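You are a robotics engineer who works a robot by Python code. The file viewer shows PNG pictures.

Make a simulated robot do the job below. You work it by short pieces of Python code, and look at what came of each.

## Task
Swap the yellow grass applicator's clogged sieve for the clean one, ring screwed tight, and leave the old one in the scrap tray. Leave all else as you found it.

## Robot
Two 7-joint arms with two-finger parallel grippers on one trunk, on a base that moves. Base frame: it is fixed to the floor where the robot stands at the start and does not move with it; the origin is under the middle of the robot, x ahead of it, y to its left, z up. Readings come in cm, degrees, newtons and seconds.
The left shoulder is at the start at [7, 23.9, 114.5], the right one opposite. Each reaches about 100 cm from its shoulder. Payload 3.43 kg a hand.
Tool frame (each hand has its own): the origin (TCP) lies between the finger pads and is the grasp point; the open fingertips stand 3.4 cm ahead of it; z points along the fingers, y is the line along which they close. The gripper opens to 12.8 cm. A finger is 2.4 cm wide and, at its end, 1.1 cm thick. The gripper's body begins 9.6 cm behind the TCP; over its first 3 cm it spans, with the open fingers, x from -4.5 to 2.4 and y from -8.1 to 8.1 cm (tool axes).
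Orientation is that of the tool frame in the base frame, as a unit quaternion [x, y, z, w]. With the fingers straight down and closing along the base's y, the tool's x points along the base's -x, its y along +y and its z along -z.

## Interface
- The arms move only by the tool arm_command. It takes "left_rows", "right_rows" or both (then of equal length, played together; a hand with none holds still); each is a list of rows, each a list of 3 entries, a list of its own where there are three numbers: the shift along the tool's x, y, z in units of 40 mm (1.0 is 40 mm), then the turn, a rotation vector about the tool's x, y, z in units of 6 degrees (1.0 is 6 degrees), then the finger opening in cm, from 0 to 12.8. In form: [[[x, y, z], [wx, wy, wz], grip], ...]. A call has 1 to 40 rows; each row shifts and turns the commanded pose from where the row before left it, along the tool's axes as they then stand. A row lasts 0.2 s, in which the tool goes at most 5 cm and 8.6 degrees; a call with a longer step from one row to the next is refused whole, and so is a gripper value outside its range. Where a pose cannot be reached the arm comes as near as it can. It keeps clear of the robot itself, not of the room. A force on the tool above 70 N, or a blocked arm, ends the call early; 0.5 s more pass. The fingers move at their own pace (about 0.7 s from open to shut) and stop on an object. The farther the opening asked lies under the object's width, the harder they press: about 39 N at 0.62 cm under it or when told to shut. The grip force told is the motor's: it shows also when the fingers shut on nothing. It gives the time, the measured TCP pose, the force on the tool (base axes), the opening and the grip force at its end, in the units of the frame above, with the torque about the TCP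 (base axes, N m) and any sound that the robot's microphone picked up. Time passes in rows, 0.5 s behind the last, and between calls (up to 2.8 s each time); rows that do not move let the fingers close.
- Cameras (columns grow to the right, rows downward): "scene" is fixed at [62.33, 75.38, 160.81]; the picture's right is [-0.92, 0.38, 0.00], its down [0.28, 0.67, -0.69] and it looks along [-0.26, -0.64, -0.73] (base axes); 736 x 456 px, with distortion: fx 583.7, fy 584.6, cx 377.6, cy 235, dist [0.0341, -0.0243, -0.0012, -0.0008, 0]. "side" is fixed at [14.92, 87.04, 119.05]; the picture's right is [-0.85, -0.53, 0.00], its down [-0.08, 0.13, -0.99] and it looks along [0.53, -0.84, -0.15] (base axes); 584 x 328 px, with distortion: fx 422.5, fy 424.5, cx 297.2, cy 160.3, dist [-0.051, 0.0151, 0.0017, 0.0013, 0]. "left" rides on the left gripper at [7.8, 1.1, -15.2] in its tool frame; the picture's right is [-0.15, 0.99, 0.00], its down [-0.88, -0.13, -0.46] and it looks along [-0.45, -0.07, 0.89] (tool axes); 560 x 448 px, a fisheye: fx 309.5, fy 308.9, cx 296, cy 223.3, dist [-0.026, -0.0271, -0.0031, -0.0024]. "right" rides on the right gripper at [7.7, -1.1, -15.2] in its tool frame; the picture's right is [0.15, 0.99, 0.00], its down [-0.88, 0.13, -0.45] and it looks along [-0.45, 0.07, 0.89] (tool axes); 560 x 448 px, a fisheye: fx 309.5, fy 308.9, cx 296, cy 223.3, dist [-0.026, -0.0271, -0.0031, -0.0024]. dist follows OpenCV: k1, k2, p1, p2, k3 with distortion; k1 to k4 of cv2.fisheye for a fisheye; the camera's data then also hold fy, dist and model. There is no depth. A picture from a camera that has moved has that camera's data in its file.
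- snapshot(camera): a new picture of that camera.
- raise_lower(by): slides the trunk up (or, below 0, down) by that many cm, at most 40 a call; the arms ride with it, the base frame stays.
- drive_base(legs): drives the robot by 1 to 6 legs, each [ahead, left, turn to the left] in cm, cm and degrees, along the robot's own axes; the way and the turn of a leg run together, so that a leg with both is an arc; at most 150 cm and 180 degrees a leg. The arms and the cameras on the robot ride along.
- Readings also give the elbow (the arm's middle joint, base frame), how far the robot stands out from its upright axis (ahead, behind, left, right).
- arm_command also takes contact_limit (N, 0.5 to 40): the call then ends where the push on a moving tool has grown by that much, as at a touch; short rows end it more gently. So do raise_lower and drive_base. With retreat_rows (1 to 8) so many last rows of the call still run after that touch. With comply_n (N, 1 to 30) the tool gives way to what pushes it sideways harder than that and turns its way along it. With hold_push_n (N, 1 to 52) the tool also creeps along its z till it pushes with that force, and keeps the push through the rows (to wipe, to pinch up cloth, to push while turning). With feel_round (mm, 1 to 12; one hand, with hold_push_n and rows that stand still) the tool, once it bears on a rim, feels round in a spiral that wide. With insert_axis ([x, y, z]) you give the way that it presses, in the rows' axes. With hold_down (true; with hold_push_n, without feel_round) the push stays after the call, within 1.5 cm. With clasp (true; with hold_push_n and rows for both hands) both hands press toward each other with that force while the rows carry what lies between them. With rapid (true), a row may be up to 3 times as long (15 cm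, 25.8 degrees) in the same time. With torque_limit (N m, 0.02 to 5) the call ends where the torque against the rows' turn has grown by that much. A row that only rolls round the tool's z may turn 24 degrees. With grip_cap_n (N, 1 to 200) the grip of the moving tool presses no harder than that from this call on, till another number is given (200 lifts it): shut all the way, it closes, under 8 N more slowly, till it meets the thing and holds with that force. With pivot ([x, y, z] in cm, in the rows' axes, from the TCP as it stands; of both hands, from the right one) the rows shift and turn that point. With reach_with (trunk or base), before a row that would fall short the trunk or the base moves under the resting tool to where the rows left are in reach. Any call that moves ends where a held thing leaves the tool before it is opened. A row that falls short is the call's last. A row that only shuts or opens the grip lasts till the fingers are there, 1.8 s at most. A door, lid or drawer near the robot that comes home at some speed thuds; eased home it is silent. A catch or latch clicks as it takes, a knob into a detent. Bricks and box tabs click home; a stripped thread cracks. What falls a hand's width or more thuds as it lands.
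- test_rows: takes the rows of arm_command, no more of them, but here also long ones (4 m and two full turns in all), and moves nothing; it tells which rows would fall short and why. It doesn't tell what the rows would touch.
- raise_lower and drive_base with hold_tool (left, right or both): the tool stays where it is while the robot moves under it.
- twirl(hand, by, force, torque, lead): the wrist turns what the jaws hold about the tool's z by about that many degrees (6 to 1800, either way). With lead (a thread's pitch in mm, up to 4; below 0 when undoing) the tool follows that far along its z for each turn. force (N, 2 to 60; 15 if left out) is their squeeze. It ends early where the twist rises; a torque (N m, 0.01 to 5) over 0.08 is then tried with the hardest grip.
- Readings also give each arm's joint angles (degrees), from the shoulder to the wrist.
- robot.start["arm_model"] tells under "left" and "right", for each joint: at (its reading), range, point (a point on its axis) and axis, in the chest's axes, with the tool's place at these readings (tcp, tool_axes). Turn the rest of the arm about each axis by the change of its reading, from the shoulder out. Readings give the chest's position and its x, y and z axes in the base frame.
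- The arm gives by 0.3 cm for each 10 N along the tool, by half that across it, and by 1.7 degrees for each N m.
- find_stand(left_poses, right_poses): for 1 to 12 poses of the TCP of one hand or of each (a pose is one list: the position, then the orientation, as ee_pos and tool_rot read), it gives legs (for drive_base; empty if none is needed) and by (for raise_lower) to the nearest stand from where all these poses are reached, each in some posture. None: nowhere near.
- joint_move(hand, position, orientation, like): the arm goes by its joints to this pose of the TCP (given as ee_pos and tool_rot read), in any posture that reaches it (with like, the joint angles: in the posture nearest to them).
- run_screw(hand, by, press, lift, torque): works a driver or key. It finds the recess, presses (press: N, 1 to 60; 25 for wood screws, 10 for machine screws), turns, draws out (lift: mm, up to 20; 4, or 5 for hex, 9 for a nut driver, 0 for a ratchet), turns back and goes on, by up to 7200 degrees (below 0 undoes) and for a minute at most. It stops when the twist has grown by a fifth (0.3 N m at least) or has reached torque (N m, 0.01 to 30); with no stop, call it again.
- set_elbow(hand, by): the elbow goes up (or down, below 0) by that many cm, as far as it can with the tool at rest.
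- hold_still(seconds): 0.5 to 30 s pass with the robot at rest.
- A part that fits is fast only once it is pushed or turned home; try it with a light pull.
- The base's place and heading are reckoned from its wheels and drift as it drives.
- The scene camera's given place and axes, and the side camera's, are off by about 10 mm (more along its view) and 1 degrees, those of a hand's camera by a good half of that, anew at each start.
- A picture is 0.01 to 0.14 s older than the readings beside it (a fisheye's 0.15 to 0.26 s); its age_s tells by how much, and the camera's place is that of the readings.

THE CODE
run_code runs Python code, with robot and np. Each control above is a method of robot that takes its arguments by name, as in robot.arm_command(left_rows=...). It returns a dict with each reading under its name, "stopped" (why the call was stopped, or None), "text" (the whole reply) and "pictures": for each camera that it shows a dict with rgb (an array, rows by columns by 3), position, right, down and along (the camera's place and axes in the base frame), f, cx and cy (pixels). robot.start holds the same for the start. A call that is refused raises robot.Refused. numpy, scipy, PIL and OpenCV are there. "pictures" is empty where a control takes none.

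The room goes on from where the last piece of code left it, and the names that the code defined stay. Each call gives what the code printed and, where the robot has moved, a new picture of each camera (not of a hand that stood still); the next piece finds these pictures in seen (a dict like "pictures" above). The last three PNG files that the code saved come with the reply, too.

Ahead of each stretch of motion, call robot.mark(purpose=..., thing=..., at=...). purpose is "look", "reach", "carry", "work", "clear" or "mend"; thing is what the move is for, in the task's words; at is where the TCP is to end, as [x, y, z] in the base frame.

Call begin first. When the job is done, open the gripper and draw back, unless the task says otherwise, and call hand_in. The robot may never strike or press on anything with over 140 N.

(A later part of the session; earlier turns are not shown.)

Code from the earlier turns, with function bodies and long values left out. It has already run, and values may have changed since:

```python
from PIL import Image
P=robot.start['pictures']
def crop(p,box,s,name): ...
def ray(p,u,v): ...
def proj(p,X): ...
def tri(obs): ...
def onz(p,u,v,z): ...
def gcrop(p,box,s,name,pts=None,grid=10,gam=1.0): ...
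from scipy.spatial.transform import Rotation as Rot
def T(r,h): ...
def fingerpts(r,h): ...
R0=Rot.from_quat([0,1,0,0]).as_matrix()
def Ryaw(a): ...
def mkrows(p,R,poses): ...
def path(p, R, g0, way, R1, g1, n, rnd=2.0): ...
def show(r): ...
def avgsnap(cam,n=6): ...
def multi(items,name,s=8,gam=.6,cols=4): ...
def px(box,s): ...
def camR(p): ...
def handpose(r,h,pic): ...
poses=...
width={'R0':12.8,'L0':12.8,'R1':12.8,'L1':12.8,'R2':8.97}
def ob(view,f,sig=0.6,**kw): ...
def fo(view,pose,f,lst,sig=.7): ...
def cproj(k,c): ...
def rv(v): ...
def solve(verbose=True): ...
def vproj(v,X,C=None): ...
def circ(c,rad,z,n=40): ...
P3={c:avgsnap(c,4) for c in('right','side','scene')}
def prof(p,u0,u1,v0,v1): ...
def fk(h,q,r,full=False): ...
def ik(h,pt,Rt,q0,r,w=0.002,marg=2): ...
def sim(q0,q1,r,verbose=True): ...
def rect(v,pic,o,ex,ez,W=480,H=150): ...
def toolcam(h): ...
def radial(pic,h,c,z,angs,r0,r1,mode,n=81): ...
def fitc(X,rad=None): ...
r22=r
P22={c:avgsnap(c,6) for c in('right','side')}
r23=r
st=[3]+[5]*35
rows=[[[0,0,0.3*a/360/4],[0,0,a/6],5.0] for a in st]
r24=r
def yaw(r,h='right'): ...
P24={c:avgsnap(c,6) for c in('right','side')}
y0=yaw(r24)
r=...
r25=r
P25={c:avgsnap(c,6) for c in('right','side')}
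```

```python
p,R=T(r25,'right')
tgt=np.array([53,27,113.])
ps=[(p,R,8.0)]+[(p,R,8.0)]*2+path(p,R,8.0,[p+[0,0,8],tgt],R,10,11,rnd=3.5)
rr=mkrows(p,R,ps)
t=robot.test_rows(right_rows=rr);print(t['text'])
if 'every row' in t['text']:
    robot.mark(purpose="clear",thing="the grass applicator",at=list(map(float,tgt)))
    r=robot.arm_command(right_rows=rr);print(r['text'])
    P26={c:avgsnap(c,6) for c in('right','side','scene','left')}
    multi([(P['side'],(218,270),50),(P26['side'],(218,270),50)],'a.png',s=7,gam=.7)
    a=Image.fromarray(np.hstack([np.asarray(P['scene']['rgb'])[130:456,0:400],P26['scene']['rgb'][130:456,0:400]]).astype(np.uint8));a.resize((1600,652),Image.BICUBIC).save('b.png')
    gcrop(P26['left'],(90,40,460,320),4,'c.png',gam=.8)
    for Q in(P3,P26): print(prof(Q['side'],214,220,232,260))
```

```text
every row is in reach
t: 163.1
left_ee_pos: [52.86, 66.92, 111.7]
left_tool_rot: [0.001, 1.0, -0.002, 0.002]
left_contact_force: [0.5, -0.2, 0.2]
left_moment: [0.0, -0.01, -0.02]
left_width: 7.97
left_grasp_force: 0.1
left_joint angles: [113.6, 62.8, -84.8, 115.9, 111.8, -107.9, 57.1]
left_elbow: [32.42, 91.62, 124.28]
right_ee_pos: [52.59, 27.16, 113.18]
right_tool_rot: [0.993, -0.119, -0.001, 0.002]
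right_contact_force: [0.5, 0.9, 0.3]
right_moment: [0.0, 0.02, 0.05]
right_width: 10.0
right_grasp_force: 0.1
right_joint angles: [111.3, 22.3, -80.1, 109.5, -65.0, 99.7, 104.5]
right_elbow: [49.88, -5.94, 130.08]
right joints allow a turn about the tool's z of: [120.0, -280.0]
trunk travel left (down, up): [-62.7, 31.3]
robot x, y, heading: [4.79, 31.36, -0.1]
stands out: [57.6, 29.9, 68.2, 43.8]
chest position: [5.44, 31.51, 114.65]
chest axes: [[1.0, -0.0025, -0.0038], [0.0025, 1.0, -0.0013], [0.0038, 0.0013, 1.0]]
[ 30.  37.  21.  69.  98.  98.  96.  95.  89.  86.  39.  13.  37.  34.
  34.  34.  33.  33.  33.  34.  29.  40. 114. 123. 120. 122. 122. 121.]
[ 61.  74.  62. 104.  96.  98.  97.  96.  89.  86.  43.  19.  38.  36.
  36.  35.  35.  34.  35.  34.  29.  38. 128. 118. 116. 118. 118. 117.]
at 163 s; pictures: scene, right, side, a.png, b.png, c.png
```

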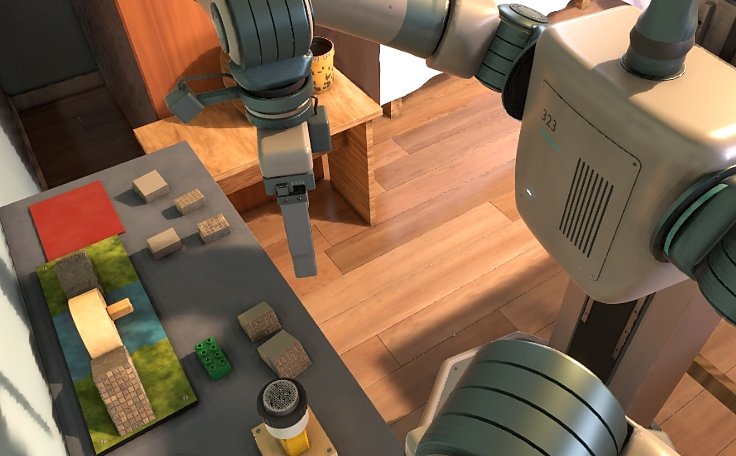

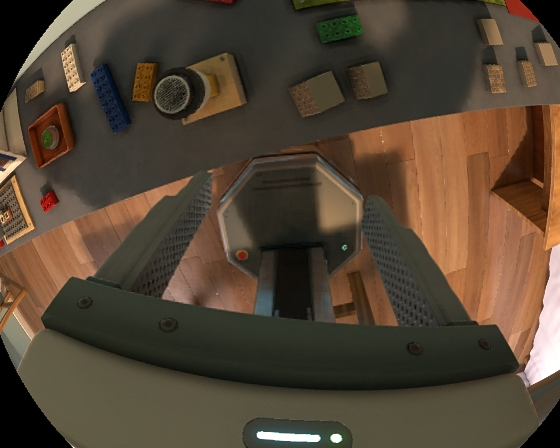

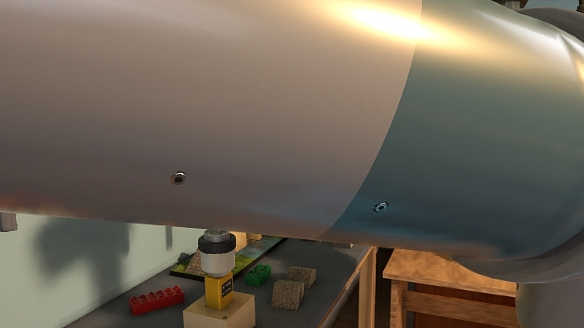

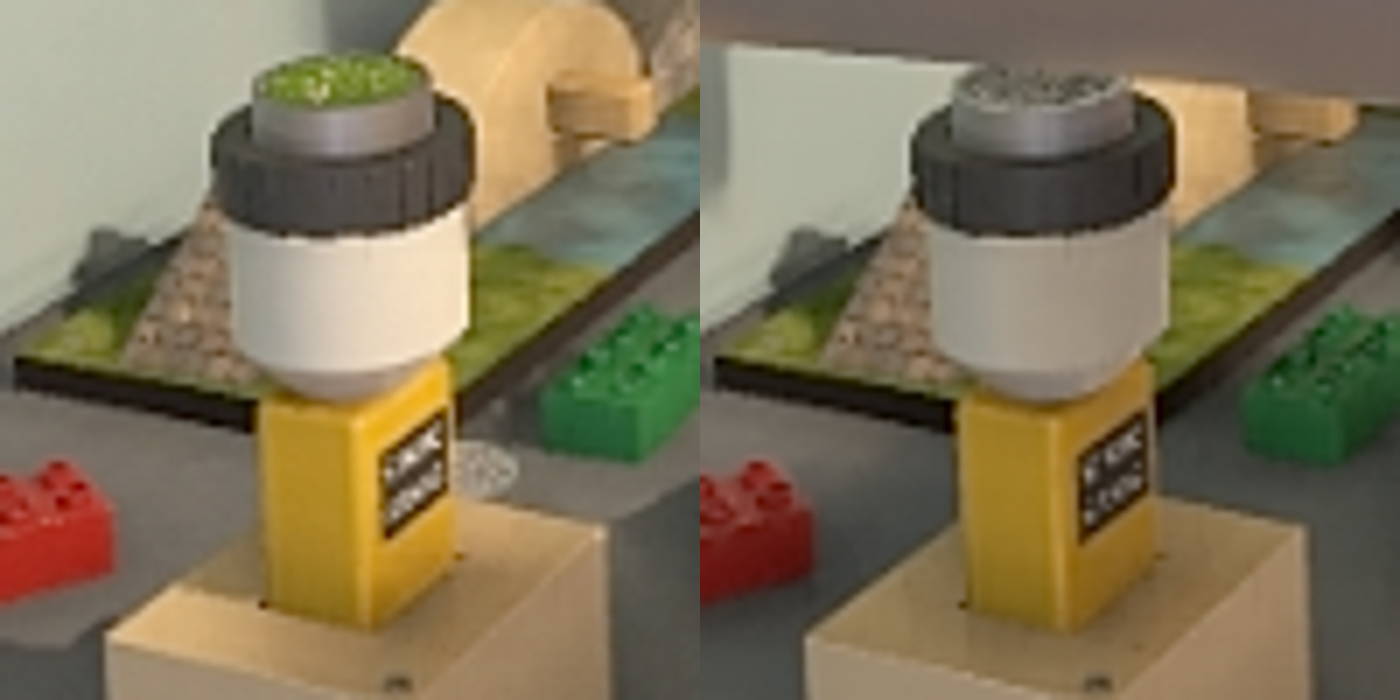

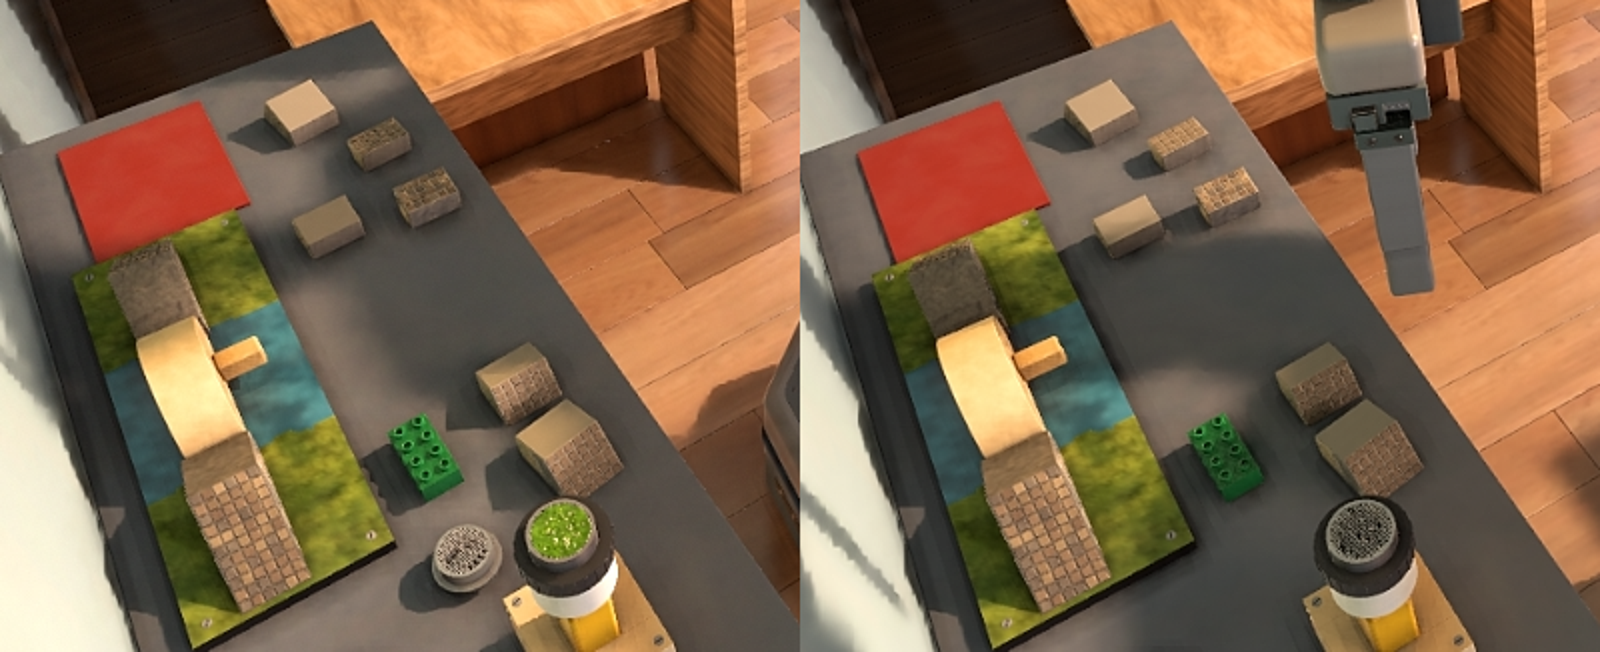

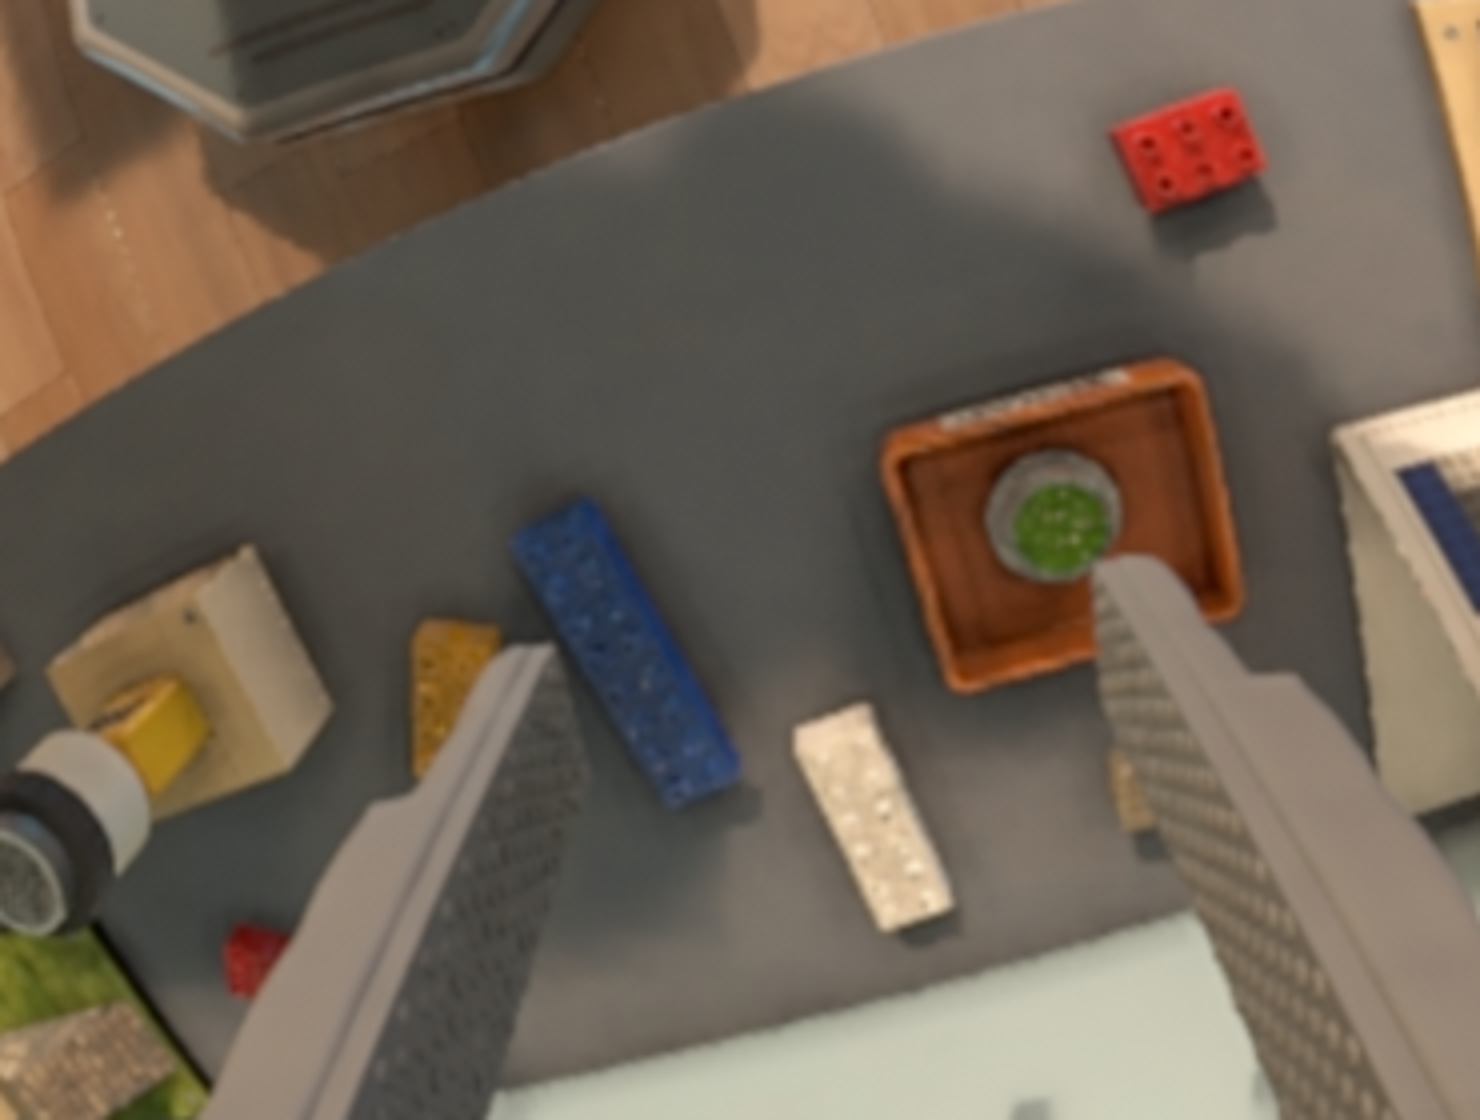

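Request:
hand_in()

```text
Handed in.
```

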